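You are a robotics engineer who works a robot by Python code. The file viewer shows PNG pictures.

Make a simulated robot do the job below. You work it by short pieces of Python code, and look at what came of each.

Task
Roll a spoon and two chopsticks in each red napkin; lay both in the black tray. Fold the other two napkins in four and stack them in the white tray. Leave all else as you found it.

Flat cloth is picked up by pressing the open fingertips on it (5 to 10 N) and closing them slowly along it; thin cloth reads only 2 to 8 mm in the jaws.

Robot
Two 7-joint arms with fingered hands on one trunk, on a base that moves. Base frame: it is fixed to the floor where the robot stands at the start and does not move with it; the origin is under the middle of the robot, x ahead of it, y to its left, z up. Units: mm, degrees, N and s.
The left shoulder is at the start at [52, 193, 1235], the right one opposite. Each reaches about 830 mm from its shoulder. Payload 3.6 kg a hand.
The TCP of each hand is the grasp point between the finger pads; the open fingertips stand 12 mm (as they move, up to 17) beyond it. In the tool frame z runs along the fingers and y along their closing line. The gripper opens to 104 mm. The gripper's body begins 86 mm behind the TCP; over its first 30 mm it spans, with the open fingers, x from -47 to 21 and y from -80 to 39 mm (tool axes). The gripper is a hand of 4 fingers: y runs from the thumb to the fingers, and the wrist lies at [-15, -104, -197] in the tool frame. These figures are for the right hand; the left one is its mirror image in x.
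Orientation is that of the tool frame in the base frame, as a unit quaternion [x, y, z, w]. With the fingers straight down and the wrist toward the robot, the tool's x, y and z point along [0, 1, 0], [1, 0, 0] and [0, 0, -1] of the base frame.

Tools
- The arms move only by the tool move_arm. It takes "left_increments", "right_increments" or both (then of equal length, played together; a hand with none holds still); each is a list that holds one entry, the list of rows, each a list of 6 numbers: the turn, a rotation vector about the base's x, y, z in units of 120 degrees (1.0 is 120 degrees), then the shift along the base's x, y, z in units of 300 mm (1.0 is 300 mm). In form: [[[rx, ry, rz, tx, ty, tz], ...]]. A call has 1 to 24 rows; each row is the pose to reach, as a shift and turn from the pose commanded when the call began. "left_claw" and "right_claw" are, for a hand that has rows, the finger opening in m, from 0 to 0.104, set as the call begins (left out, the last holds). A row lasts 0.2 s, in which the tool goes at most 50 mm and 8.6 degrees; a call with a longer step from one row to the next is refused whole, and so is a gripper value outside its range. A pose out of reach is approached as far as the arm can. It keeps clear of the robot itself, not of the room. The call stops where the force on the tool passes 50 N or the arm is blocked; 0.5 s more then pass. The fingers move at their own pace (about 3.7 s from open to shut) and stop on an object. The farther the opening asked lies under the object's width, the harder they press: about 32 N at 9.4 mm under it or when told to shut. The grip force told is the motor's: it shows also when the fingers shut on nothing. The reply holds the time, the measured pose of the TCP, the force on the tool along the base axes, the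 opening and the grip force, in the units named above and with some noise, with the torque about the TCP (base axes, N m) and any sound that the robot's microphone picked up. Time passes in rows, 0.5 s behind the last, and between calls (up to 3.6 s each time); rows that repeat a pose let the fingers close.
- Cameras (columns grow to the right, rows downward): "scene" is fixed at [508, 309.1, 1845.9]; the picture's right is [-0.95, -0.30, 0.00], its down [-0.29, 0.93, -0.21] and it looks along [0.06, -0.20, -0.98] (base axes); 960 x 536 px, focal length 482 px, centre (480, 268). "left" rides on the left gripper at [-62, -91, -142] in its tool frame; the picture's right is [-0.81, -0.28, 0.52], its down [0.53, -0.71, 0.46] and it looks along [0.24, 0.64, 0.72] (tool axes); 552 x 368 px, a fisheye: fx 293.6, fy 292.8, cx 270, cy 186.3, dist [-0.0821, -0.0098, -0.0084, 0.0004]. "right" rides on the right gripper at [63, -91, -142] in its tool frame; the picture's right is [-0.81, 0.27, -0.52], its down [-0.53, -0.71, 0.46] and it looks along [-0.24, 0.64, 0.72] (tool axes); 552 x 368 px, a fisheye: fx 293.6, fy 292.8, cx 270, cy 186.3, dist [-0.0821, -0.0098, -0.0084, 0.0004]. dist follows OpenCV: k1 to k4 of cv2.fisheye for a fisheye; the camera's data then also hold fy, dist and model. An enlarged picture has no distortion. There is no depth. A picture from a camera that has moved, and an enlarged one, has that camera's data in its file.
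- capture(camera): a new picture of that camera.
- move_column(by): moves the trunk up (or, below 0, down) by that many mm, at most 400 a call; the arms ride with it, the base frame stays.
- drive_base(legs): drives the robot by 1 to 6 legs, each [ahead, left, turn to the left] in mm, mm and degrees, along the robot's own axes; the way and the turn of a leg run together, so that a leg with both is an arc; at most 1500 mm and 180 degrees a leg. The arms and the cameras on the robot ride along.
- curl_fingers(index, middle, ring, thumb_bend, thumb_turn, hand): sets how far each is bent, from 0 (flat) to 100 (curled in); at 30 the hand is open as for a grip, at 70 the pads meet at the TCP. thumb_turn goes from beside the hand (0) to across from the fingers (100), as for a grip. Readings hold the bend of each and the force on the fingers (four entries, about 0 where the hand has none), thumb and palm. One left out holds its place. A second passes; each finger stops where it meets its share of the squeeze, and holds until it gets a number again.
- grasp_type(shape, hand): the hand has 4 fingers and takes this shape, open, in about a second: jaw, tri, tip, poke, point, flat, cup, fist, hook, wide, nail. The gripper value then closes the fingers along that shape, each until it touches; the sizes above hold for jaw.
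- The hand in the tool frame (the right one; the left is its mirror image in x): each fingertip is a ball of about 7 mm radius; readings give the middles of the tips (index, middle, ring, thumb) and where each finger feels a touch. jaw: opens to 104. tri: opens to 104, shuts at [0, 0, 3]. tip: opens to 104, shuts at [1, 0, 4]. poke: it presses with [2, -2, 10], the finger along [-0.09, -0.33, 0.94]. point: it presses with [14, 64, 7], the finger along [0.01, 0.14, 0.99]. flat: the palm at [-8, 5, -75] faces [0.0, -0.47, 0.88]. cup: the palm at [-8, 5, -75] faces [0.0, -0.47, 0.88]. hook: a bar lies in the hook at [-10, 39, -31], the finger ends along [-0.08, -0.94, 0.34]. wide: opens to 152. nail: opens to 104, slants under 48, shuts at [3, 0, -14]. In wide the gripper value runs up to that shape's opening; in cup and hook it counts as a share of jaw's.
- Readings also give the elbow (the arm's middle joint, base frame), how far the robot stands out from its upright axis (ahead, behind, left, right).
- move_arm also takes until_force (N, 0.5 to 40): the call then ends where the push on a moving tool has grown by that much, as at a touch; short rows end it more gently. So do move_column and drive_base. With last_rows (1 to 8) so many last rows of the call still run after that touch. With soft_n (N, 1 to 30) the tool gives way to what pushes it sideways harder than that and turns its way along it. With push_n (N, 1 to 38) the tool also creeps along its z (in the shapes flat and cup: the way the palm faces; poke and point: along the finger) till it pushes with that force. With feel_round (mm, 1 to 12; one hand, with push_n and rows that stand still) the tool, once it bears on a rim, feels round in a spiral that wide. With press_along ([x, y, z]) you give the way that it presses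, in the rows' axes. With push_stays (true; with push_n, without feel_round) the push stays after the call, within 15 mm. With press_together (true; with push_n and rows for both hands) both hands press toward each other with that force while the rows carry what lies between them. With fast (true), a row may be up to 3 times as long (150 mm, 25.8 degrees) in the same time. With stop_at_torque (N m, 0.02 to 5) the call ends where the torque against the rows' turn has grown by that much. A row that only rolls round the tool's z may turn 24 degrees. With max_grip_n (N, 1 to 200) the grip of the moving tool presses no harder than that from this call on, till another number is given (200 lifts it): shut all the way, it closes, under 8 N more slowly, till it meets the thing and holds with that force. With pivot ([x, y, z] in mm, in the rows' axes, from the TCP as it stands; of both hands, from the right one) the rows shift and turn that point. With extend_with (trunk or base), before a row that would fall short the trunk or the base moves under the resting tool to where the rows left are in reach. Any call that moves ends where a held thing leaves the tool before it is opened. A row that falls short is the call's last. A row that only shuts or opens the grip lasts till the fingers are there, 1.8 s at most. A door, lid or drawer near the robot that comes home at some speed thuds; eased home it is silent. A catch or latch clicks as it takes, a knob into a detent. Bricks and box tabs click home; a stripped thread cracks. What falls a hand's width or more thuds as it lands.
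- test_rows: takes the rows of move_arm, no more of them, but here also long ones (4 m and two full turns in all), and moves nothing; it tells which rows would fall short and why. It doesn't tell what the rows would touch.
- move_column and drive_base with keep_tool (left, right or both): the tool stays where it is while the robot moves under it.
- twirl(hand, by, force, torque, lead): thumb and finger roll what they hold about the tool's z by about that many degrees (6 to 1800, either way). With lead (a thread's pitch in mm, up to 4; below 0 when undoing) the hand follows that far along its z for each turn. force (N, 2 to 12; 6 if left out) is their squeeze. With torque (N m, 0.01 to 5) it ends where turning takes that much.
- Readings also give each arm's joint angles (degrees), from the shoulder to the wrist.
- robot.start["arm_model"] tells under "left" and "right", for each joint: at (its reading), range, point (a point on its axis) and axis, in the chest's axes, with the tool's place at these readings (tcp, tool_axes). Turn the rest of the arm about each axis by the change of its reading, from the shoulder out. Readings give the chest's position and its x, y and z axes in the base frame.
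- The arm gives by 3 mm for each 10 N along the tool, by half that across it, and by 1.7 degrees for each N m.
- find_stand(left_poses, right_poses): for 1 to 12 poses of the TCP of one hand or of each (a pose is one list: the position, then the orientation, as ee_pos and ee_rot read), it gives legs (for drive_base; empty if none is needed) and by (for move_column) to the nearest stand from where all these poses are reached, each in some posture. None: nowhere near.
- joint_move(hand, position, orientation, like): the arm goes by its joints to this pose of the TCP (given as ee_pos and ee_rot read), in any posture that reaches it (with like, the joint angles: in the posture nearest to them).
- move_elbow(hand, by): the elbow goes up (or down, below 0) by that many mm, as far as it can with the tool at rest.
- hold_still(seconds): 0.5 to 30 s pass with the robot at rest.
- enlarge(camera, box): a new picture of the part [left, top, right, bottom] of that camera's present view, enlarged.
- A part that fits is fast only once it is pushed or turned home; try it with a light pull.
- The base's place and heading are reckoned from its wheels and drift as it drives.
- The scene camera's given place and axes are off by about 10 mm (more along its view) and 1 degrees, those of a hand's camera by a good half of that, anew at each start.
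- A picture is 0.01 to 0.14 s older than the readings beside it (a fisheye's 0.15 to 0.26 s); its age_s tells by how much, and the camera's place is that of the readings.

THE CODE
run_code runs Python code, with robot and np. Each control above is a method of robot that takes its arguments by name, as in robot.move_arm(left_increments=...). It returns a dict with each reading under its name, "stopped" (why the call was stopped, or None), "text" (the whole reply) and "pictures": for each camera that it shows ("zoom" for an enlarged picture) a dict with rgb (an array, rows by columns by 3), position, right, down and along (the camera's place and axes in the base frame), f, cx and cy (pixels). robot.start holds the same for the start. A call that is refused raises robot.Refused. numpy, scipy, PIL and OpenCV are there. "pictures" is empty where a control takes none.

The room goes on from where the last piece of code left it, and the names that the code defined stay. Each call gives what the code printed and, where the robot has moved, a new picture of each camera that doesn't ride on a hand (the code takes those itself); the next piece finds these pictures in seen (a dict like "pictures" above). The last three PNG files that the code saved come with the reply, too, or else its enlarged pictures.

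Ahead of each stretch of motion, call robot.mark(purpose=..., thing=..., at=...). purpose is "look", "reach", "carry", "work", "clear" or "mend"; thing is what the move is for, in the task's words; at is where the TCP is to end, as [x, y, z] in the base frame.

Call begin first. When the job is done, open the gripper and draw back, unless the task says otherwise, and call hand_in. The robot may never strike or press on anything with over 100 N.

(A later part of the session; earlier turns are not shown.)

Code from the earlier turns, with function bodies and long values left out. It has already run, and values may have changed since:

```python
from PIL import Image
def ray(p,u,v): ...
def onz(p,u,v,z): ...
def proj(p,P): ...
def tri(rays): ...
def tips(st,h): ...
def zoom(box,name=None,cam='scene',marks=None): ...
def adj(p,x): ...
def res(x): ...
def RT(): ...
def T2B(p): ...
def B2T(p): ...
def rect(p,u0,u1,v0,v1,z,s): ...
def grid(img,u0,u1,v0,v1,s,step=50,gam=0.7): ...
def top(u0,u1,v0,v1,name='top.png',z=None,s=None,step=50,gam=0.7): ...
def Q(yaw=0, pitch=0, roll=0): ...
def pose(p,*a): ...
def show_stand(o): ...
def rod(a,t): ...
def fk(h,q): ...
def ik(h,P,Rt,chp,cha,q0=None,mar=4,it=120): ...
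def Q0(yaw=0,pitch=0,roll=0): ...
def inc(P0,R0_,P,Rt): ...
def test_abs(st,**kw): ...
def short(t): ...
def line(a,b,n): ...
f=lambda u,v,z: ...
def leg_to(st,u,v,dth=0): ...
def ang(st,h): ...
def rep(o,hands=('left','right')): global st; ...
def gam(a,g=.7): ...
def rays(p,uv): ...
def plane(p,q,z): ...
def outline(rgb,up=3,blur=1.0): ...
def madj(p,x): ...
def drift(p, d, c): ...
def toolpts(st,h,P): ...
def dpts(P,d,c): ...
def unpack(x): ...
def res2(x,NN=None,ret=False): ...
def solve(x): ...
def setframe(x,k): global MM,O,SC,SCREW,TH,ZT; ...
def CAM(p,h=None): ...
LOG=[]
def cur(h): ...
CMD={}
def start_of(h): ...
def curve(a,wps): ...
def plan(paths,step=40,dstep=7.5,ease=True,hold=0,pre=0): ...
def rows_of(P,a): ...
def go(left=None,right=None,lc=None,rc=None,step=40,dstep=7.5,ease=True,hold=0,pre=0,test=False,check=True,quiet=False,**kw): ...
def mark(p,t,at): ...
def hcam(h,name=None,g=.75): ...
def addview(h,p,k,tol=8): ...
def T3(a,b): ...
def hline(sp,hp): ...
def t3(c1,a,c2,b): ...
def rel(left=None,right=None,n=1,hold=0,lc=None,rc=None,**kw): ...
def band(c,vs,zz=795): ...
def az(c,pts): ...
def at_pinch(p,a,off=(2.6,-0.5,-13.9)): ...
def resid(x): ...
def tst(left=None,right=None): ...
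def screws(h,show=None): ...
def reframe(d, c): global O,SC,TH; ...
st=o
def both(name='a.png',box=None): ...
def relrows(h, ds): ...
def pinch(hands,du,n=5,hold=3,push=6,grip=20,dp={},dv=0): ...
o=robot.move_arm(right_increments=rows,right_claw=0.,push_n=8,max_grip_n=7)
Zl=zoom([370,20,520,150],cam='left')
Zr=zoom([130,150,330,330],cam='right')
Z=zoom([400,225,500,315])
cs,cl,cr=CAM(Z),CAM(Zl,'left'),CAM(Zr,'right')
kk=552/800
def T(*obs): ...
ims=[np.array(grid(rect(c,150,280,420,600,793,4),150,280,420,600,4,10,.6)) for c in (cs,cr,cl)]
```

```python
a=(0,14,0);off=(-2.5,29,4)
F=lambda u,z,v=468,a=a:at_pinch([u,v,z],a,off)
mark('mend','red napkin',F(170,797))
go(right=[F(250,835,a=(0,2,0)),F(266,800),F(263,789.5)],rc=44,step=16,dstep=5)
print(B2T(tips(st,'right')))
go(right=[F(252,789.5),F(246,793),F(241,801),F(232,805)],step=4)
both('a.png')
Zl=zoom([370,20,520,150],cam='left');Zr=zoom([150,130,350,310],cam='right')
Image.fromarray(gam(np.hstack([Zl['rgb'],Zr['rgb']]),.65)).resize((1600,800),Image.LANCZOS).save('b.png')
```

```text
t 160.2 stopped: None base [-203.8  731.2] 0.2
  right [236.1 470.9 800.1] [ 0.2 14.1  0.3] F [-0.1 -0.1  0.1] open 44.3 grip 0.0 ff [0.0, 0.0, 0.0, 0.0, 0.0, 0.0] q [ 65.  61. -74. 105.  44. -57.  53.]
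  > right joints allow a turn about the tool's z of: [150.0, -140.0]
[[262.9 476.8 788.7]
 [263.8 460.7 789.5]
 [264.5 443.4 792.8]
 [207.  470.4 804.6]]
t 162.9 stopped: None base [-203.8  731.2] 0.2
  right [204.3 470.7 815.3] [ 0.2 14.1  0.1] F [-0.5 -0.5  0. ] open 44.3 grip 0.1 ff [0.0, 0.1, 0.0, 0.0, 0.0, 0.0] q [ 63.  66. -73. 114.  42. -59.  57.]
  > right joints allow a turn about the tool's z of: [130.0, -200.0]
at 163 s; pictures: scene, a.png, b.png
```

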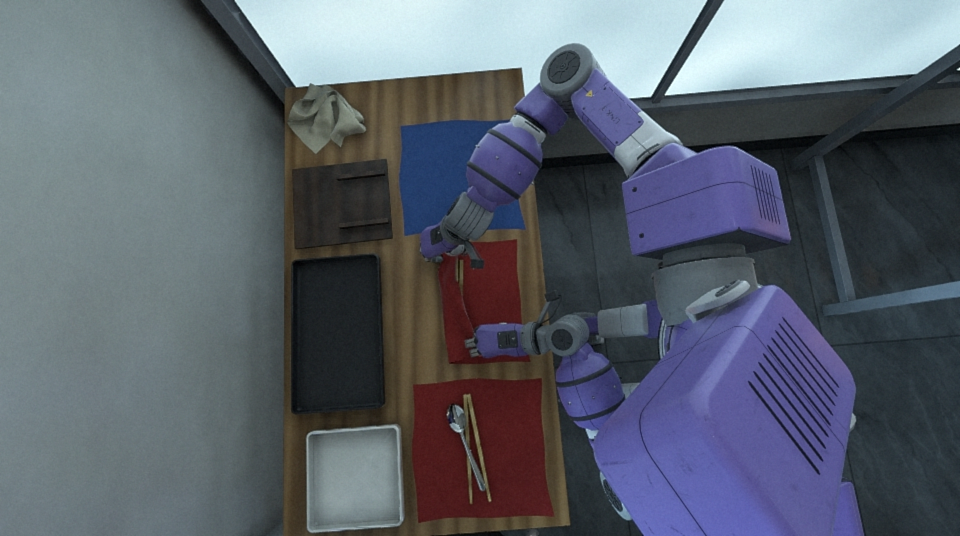

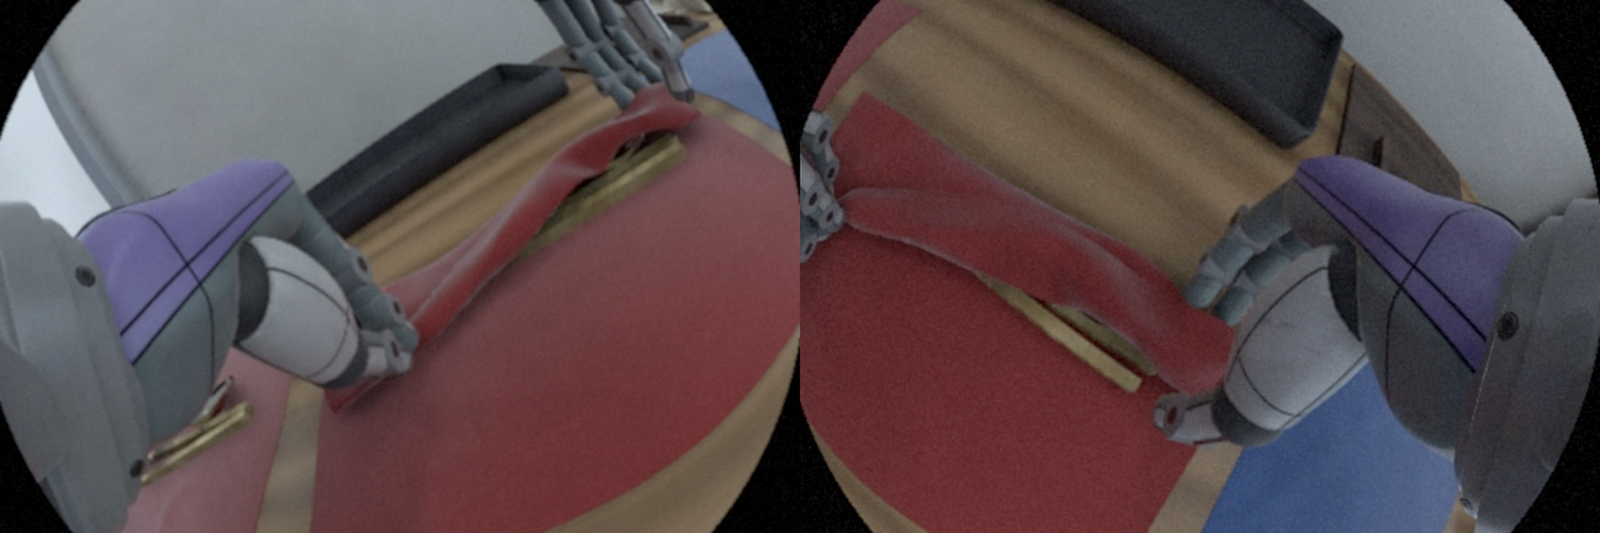

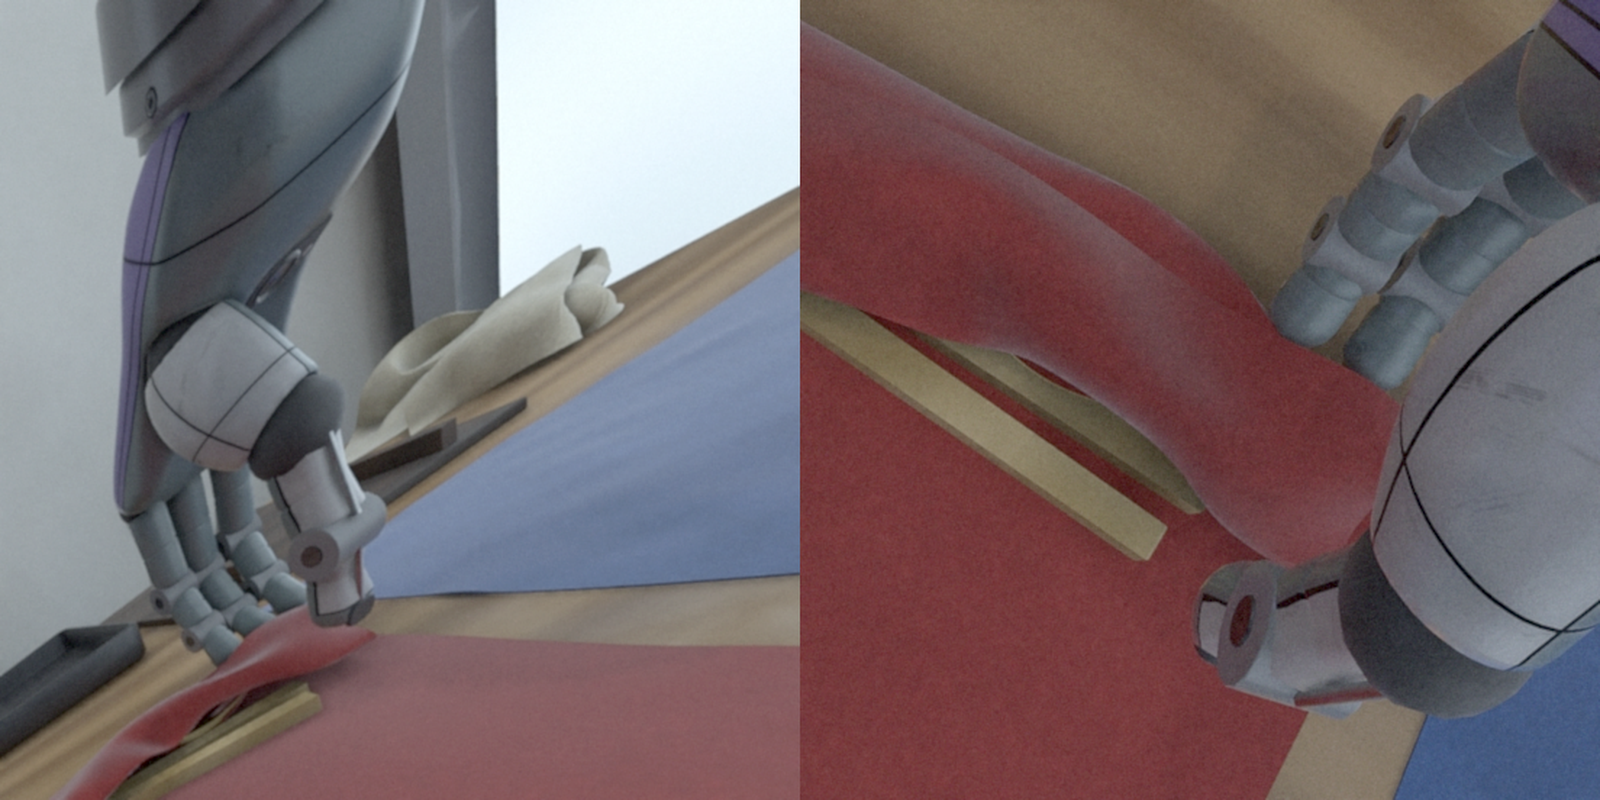

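```python
go(right=[F(205,806,470),F(180,802,473,a=(0,11,0)),F(160,795,476,a=(0,8,0))],step=7,dstep=2)
both('a.png')
Zl=zoom([370,20,552,180],cam='left');Zr=zoom([130,130,350,330],cam='right')
Image.fromarray(gam(np.hstack([Zl['rgb'],Zr['rgb']]),.65)).resize((1600,800),Image.LANCZOS).save('b.png')
im,s=top(20,300,400,760,'c.png',s=2.5,step=20)
```

```text
t 165.8 stopped: None base [-203.8  731.2] 0.2
  right [131.8 478.4 802.7] [0.2 8.2 0.2] F [0.1 0.1 0.9] open 44.6 grip 0.1 ff [0.1, 0.0, 0.0, 0.0, 0.0, 0.0] q [ 51.  74. -74. 128.  19. -56.  75.]
  > right joints allow a turn about the tool's z of: [110.0, -30.0]
at 166 s; pictures: scene, a.png, b.png, c.png
```

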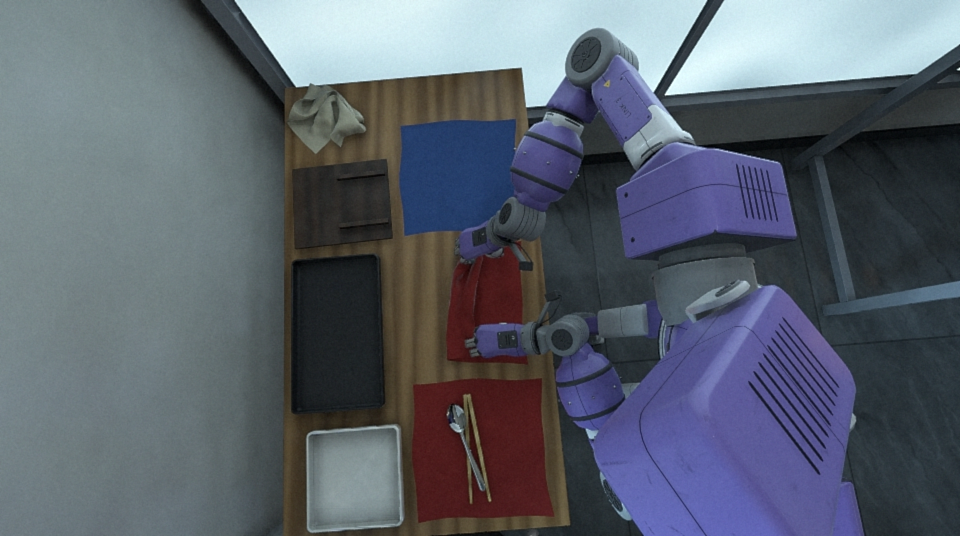

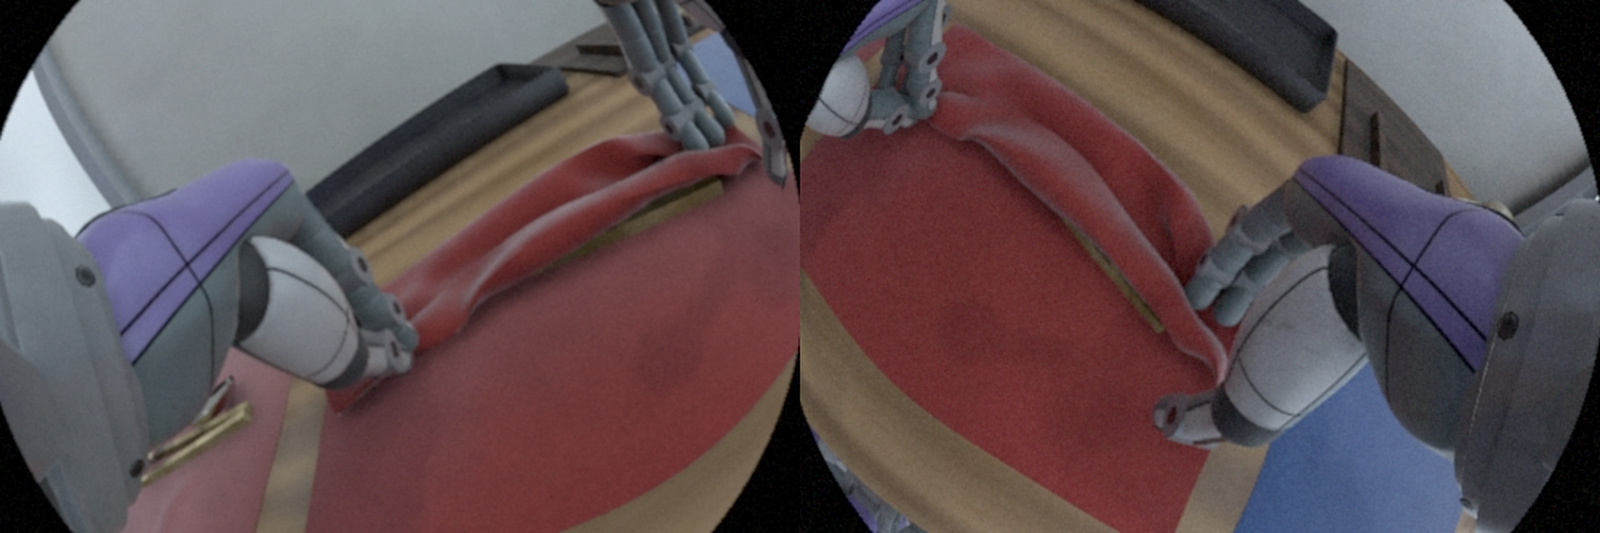

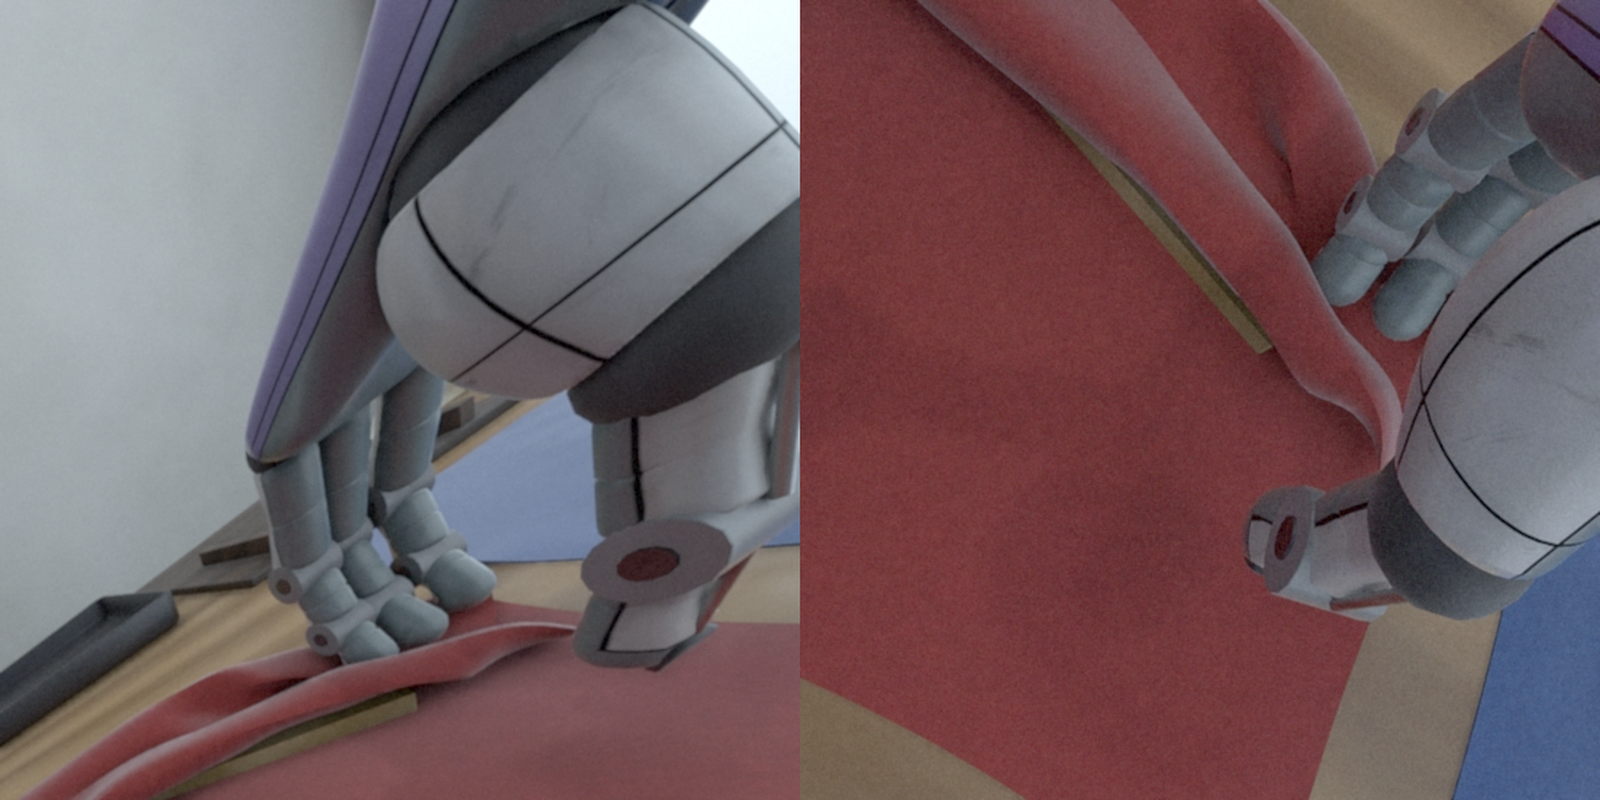

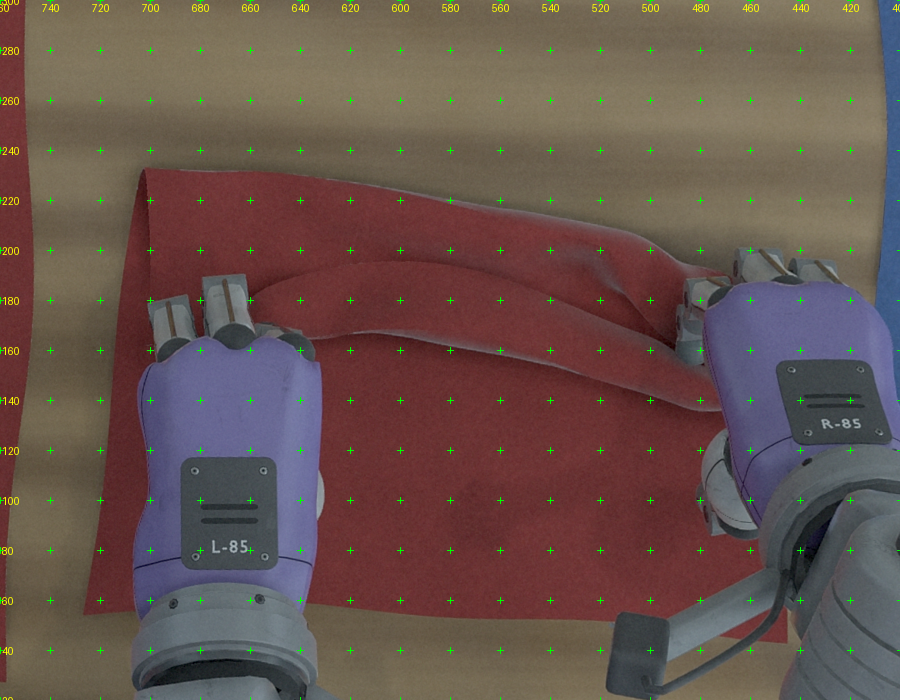

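```python
mark('clear','red napkin',[120,470,850])
go(left=[[156,661,812,0,-22,0],[140,690,845,0,-15,0],[130,715,850,0,-12,0]],right=[[133,478,815,0,6,0],[135,455,840,0,-2,0],[135,430,845,0,-8,0]],lc=30,step=16,dstep=4,pre=3)
both('a.png')
im,s=top(20,300,400,760,'c.png',s=3,step=20,gam=.6)
```

```text
t 169.4 stopped: None base [-203.8  731.2] 0.2
  left [129.7 715.2 849.7] [ -0.1 -11.9  -0.2] F [-0.1 -0.2 -0.3] open 31.0 grip 0.1 ff [0.0, 0.0, 0.0, 0.1, 0.1, 0.0] q [ 26.  16. -64. 127. -33. -92.  59.]
  right [134.8 430.1 844.4] [ 0.2 -7.9  0.1] F [-0.8 -0.7  0. ] open 44.6 grip 0.1 ff [0.0, 0.0, 0.1, 0.0, 0.0, 0.0] q [ 42.  88. -74. 134. -11. -46.  97.]
  > left joints allow a turn about the tool's z of: [320.0, -40.0]
  > right joints allow a turn about the tool's z of: [100.0, -30.0]
at 169 s; pictures: scene, a.png, c.png
```

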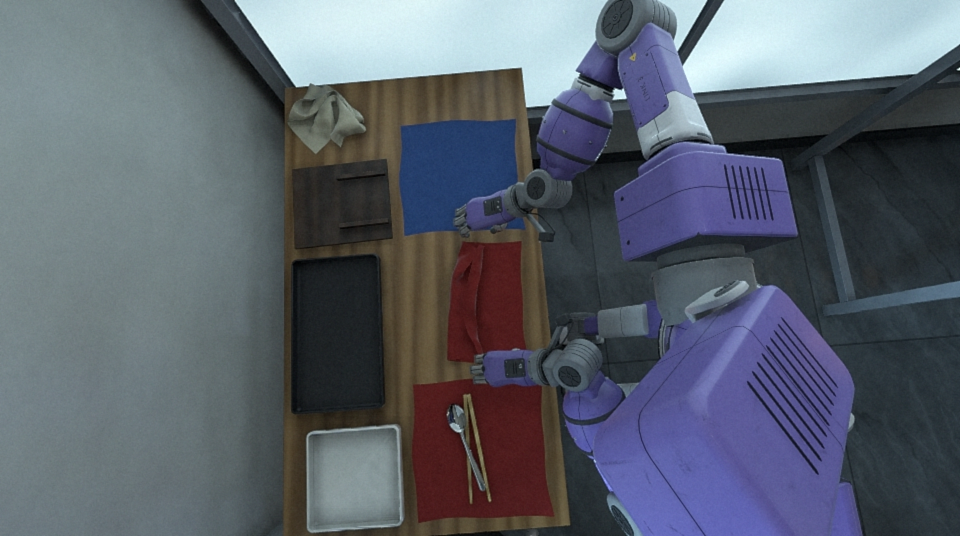

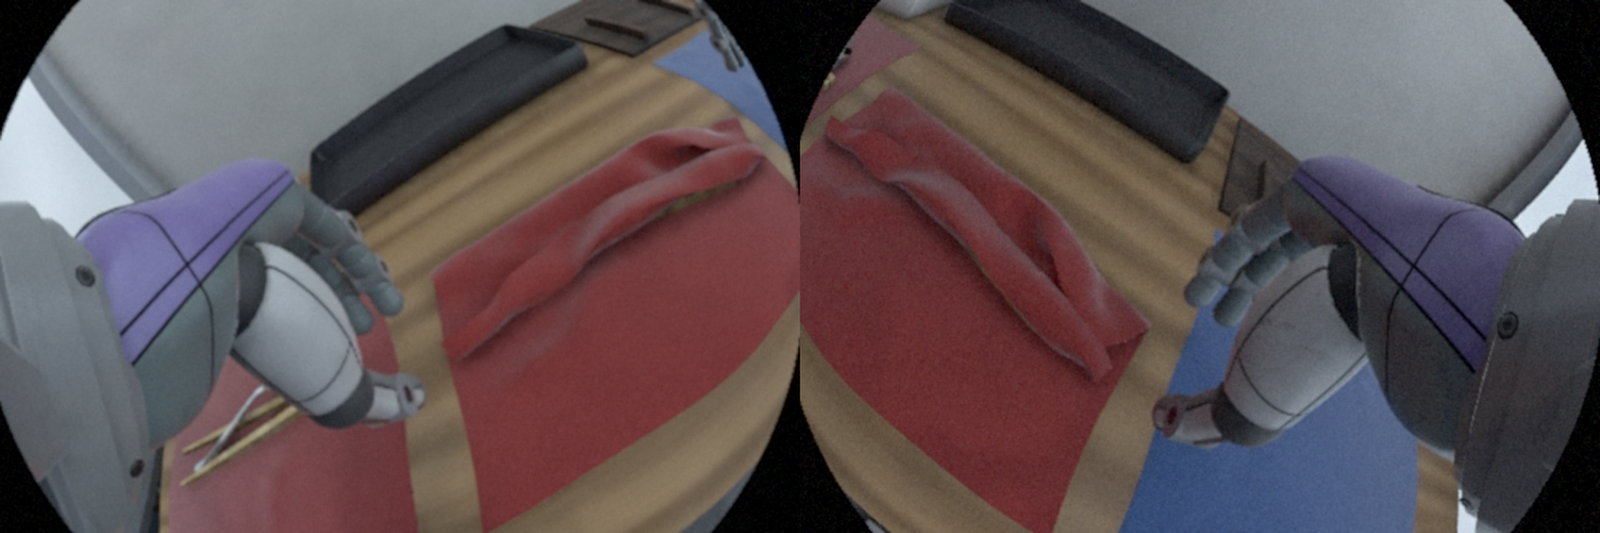

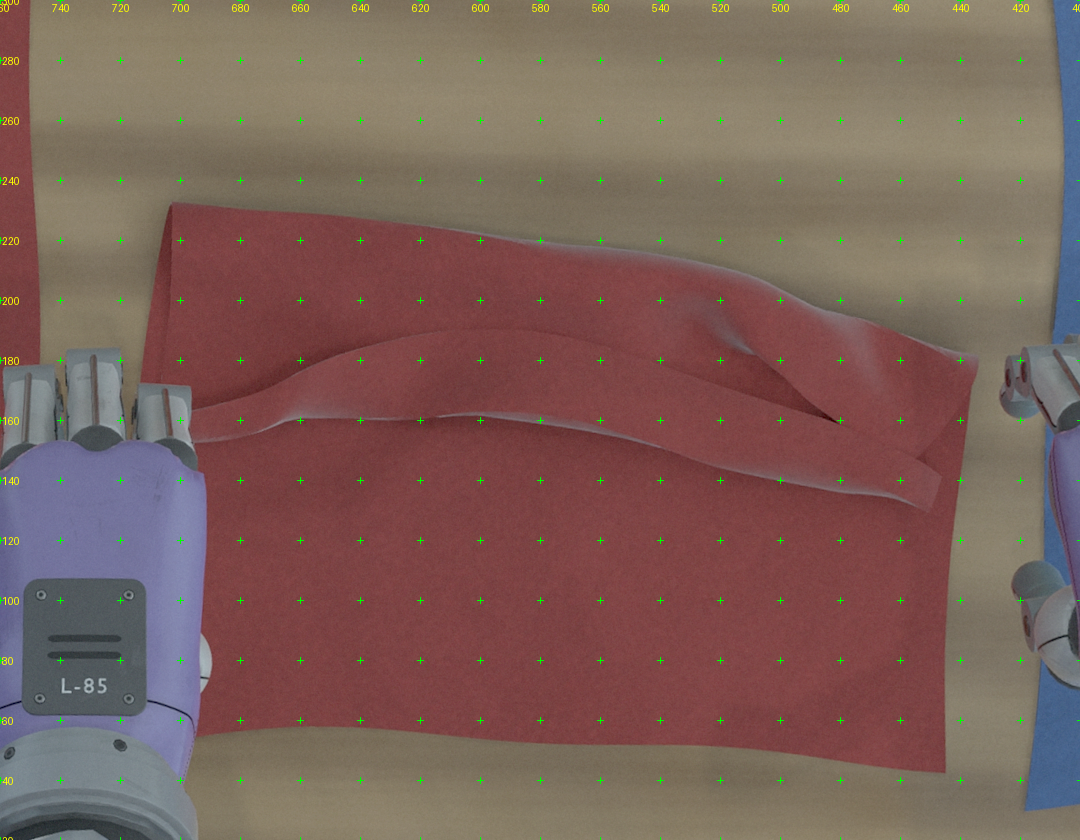

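```python
Y=-2.8
mark('reach','red napkin',[60.5,492,792])
go(left=[[80,685,815,Y,-4,0],[69.5,678,796,Y,-1,0]],right=[[75,478,818,Y,-3,0],[60.5,492,796,Y,-1.5,0]],lc=24,rc=24,step=22,dstep=4)
go(left=[cur('left')],right=[cur('right')],hold=3,push_n=9)
for h in('left','right'): print(B2T(tips(st,h)),st.get(h+'_touch'))
both('a.png',box=[180,150,360,330])
def pinch2(hands,n=8,hold=2,push=9,grip=7,dp=-3,du=0):
    a={}
    for h in hands:
        a[h+'_increments']=relrows(h,[[du*min(1,(i+1)/n),0,0,0,dp*min(1,(i+1)/n)**1.5] for i in range(n+hold)]);a[h+'_claw']=0.;CMD.pop(h,None)
    o=robot.move_arm(**a,push_n=push,max_grip_n=grip);LOG.append(o);rep(o,hands)
    for h in hands: print(h,st[h+'_fingertips'],st.get(h+'_touch'))
mark('work','red napkin',[268,492,797])
pinch2(['left','right'],n=6,hold=2)
both('b.png',box=[180,150,360,330]);both('c.png')
```

```text
t 171.1 stopped: None base [-203.8  731.2] 0.2
  left [ 69.1 678.1 795.6] [-2.5 -0.9 -0.5] F [-0.   0.2  0.1] open 23.4 grip 0.1 ff [0.1, 0.0, 0.0, 0.0, 0.0, 0.0] q [ 22.  12. -68. 120. -29. -92.  61.]
  right [ 60.1 492.3 795.5] [-2.7 -1.6 -0. ] F [-0.4 -0.1  0.3] open 23.8 grip 0.0 ff [0.0, 0.0, 0.0, 0.0, 0.0, 0.0] q [ 38.  76. -84. 138. -17. -64.  99.]
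  > left joints allow a turn about the tool's z of: [300.0, -20.0]
  > right joints allow a turn about the tool's z of: [60.0, -50.0]
t 172.4 stopped: None base [-203.7  731.1] 0.2
  left [ 69.2 677.3 791.9] [-2.4 -0.9 -0.8] F [-0.4  1.  10.7] open 27.0 grip 0.1 ff [0.0, 0.0, 0.1, 0.0, 9.8, 0.0] q [ 22.  12. -67. 119. -29. -91.  61.]
  right [ 59.9 492.7 792.5] [-2.7 -1.3  0.1] F [-0.8 -1.2  8.7] open 24.5 grip 0.1 ff [0.1, 0.0, 0.0, 0.0, 8.3, 0.0] q [ 38.  76. -84. 137. -17. -63.  99.]
  > left joints allow a turn about the tool's z of: [300.0, -20.0]
  > right joints allow a turn about the tool's z of: [60.0, -50.0]
[[ 87.9 670.6 789.4]
 [ 88.  687.9 787.7]
 [ 90.7 703.2 792.1]
 [ 49.  679.4 789.6]] [None, None, None, [-3.5, -23.0, 12.7]]
[[ 78.7 497.7 789.5]
 [ 78.9 481.5 789.1]
 [ 78.4 465.  793.6]
 [ 39.7 494.4 788.9]] [None, None, None, [3.2, -22.7, 12.2]]
t 174.5 stopped: None base [-203.8  731.2] 0.2
  left [ 68.1 677.7 792.6] [-2.2 -3.7 -0.7] F [-2.3 -0.3  6.5] open 0.0 grip 6.9 ff [0.0, 0.1, 0.0, 0.0, 13.1, 0.0] q [ 21.  12. -69. 119. -33. -89.  63.]
  right [ 59.1 493.1 792.8] [-2.4 -4.4  0.2] F [-1.8  0.1  5.7] open 0.0 grip 7.1 ff [0.1, 0.0, 0.1, 0.0, 11.3, 0.0] q [ 36.  76. -84. 137. -24. -64. 102.]
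  > left joints allow a turn about the tool's z of: [300.0, -20.0]
  > right joints allow a turn about the tool's z of: [60.0, -50.0]
left [[-6.7, 3.1, 2.9], [10.3, -1.1, 3.5], [26.9, -1.1, 0.5], [-0.6, -5.0, 2.2]] [None, None, None, [-1.4, -5.3, 8.2]]
right [[7.0, 2.4, 3.3], [-11.3, 0.5, 4.3], [-27.8, 0.4, -0.2], [-0.6, -5.4, 3.6]] [None, None, None, [2.0, -5.0, 8.5]]
at 175 s; pictures: scene, a.png, b.png, c.png
```

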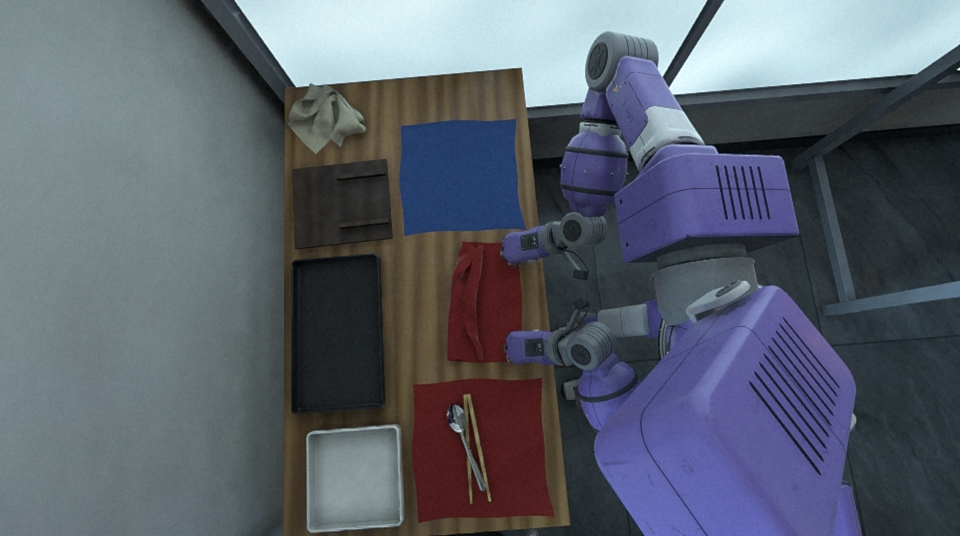

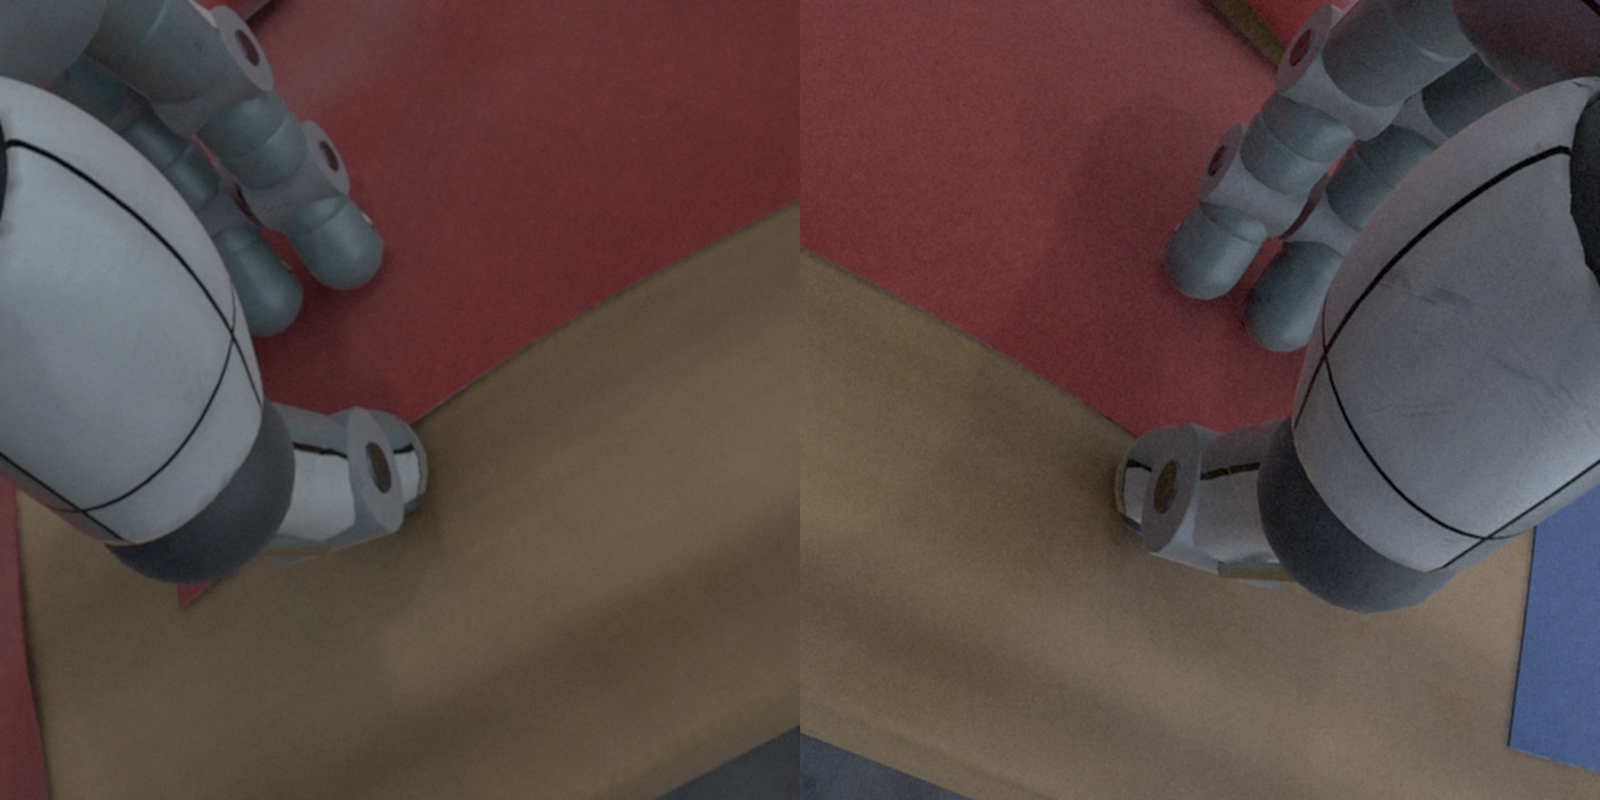

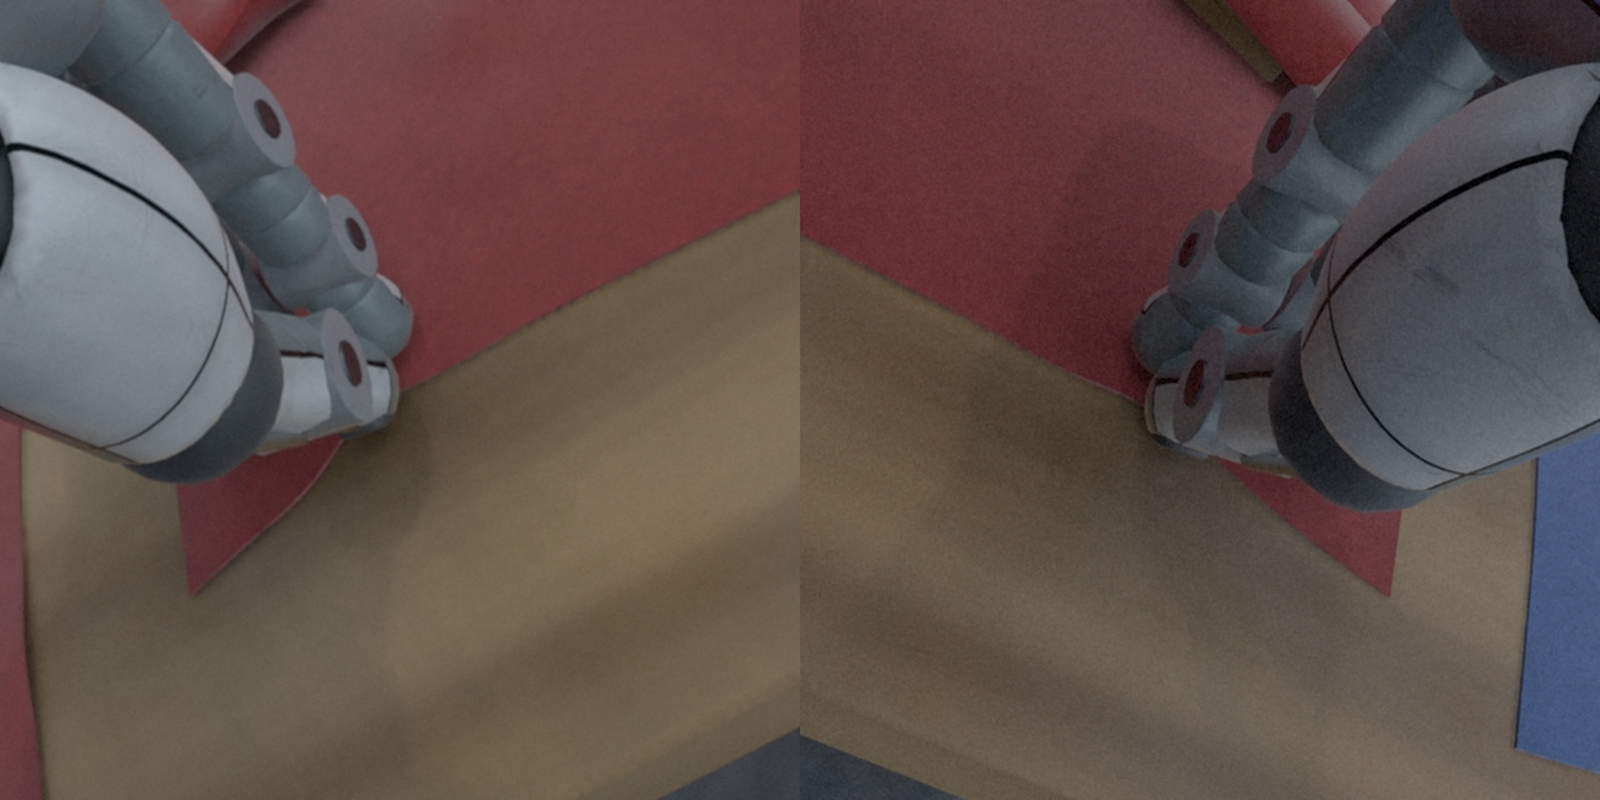

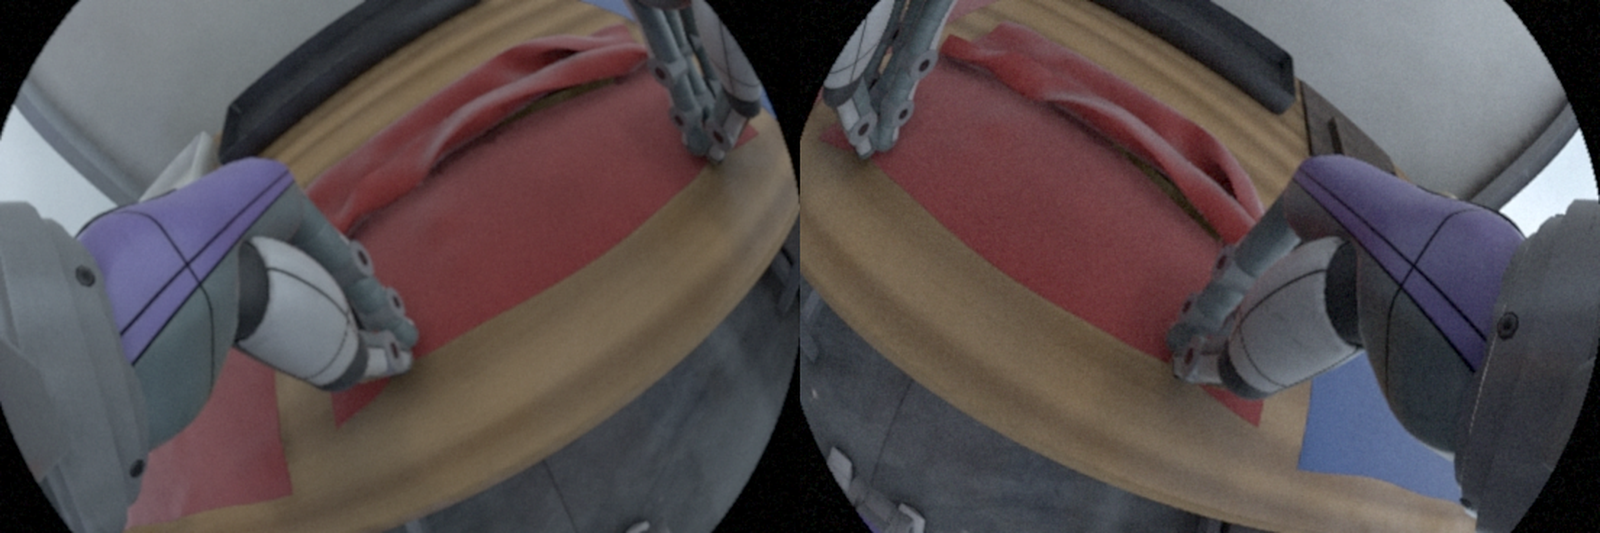

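```python
print(cur('left'),cur('right'))
import inspect
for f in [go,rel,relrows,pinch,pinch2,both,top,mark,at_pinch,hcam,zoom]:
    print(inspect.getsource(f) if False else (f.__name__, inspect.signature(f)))
both('/tmp/b0.png')
both('/tmp/b1.png',box=[180,150,360,330])
top(0,620,380,1060,'/tmp/t0.png')
```

```text
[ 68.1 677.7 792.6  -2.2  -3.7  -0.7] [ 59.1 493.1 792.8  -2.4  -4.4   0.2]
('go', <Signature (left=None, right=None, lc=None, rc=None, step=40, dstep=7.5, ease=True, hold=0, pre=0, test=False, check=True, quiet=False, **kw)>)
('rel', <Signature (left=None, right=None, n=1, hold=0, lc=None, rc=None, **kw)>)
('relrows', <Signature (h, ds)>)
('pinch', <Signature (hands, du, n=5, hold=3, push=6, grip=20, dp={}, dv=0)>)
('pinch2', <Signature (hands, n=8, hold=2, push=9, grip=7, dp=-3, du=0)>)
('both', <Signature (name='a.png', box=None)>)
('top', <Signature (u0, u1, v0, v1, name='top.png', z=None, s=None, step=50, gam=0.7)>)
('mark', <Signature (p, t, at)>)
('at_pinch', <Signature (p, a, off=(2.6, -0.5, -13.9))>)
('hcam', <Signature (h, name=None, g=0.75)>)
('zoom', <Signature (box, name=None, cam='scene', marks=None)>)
at 175 s; pictures: b0.png, b1.png, t0.png
```

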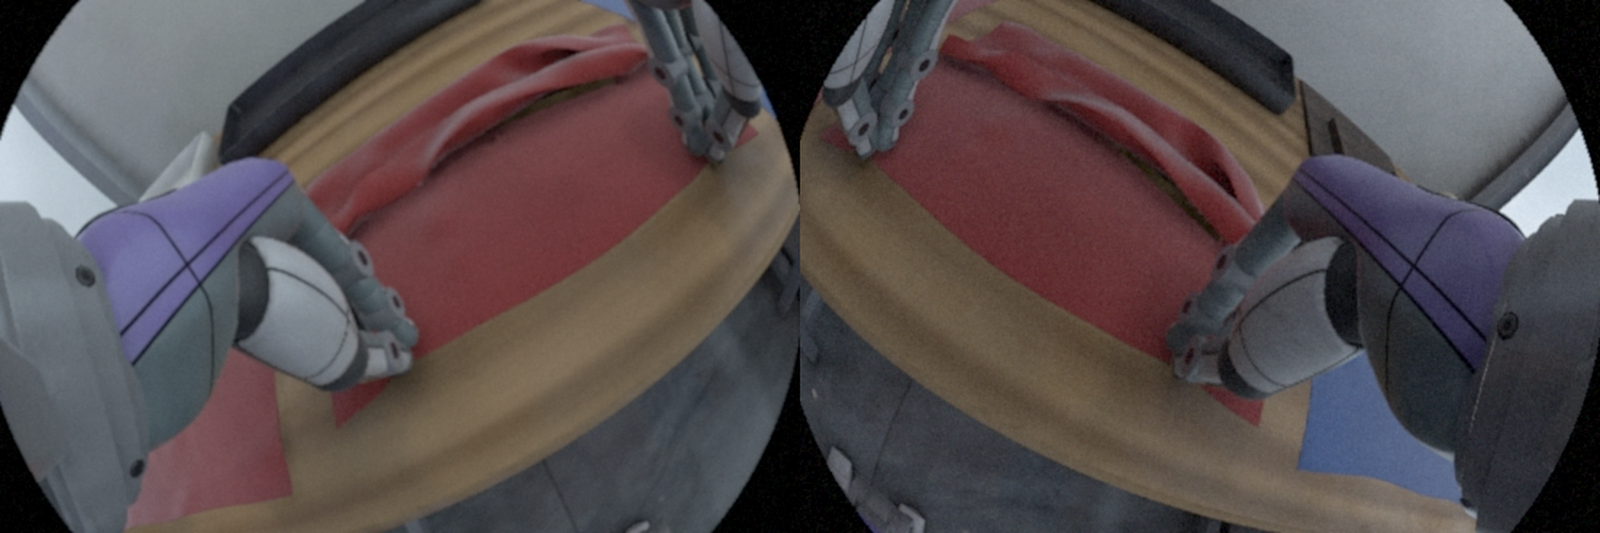

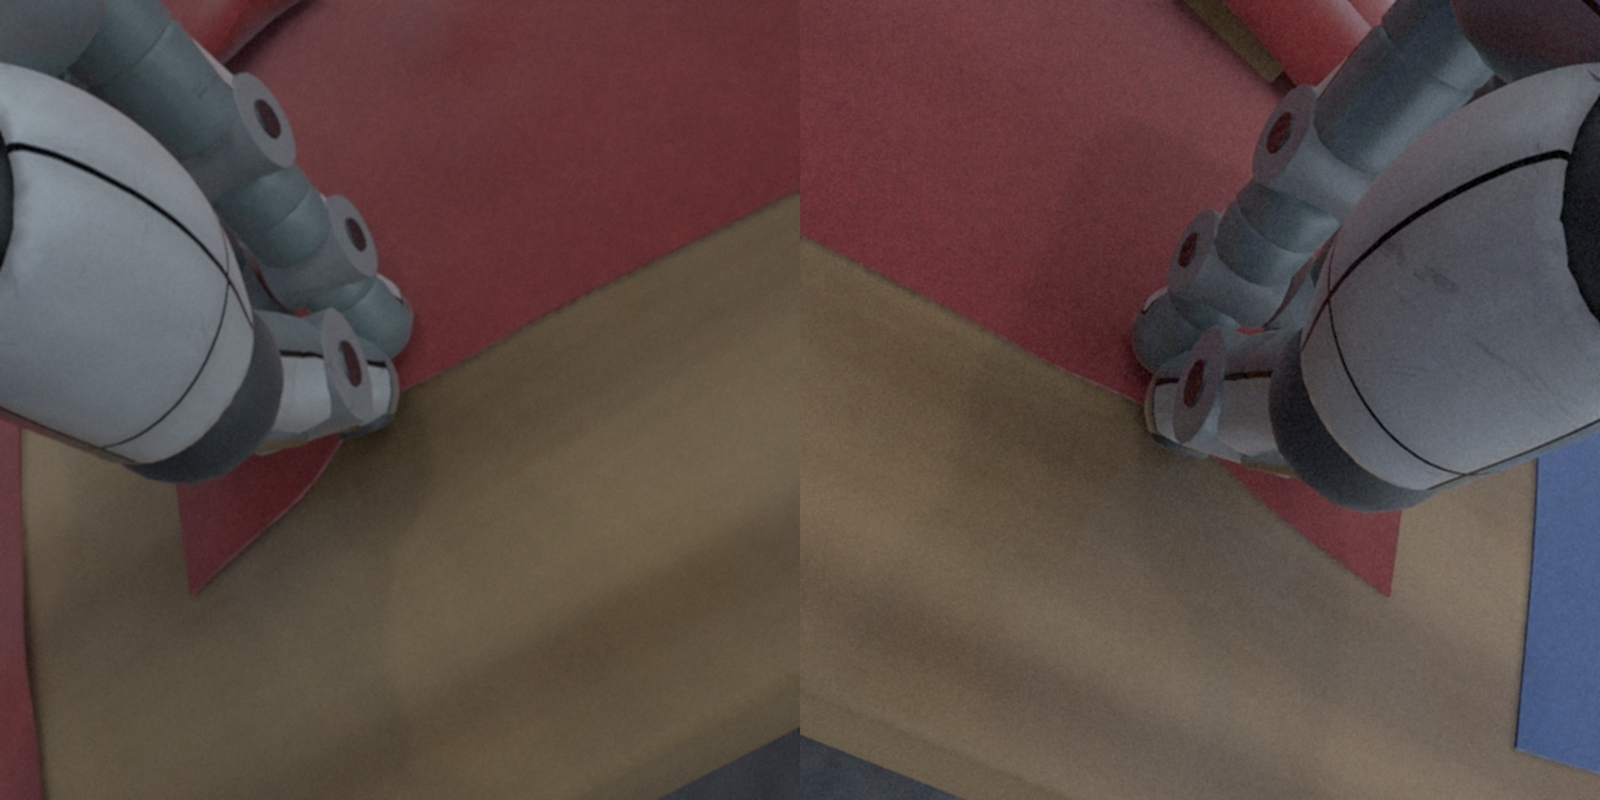

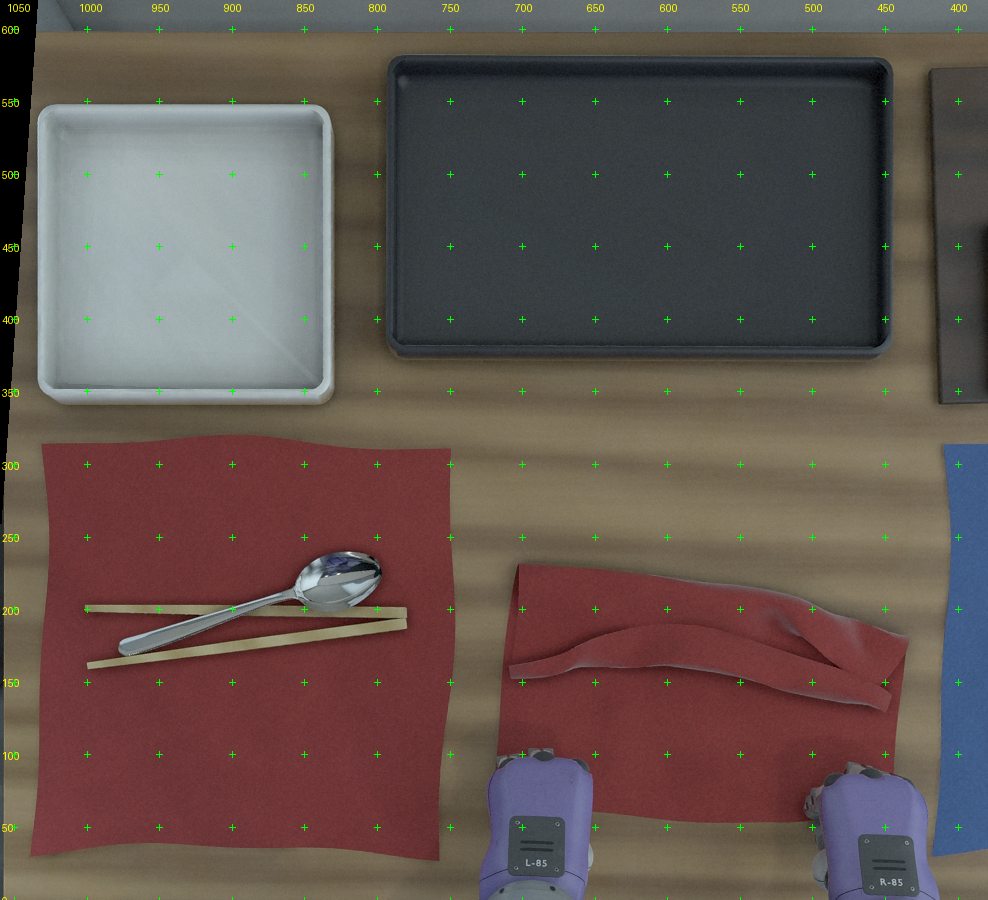

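```python
CMD.clear()
mark('work','red napkin',[66,585,808])
o=rel(left=[0,0,15,0,0,0],right=[0,0,15,0,0,0],n=3,hold=1,lc=0,rc=0,max_grip_n=15)
rep(o,['left','right'])
both('/tmp/b1.png',box=[180,150,360,330])
both('/tmp/b0.png')
```

```text
Traceback (most recent call last):
  File "code89", line 3, in <module>
    o=rel(left=[0,0,15,0,0,0],right=[0,0,15,0,0,0],n=3,hold=1,lc=0,rc=0,max_grip_n=15)
  File "code28", line 6, in rel
    b=RT().apply(np.array(d,float))/300
      ~~~~~~~~~~^^^^^^^^^^^^^^^^^^^
ValueError: Expected input of shape (3,) or (P, 3), got (6,).
at 175 s; pictures: none, as the robot has not moved
```

```python
o=rel(left=[0,0,15],right=[0,0,15],n=3,hold=1,lc=0,rc=0,max_grip_n=15)
rep(o,['left','right'])
both('/tmp/b1.png',box=[180,150,360,330])
both('/tmp/b0.png')
```

```text
t 175.8 stopped: None base [-203.8  731.2] 0.2
  left [ 69.2 677.7 805.6] [-2.2 -3.7 -0.7] F [0. 0. 0.] open 0.0 grip 3.3 ff [0.0, 0.0, 0.1, 0.0, 0.1, 0.0] q [ 21.  12. -68. 121. -33. -91.  61.]
  right [ 60.1 492.3 805.2] [-2.5 -4.5  0.1] F [-0.3  0.2 -0.3] open 0.0 grip 2.7 ff [0.0, 0.0, 0.0, 0.0, 0.0, 0.0] q [ 36.  77. -83. 139. -22. -65. 101.]
  > left joints allow a turn about the tool's z of: [300.0, -20.0]
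  > right joints allow a turn about the tool's z of: [60.0, -50.0]
t 175.8 stopped: None base [-203.8  731.2] 0.2
  left [ 69.2 677.7 805.6] [-2.2 -3.7 -0.7] F [0. 0. 0.] open 0.0 grip 3.3 ff [0.0, 0.0, 0.1, 0.0, 0.1, 0.0] q [ 21.  12. -68. 121. -33. -91.  61.]
  right [ 60.1 492.3 805.2] [-2.5 -4.5  0.1] F [-0.3  0.2 -0.3] open 0.0 grip 2.7 ff [0.0, 0.0, 0.0, 0.0, 0.0, 0.0] q [ 36.  77. -83. 139. -22. -65. 101.]
  > left joints allow a turn about the tool's z of: [300.0, -20.0]
  > right joints allow a turn about the tool's z of: [60.0, -50.0]
at 178 s; pictures: scene, b1.png, b0.png
```

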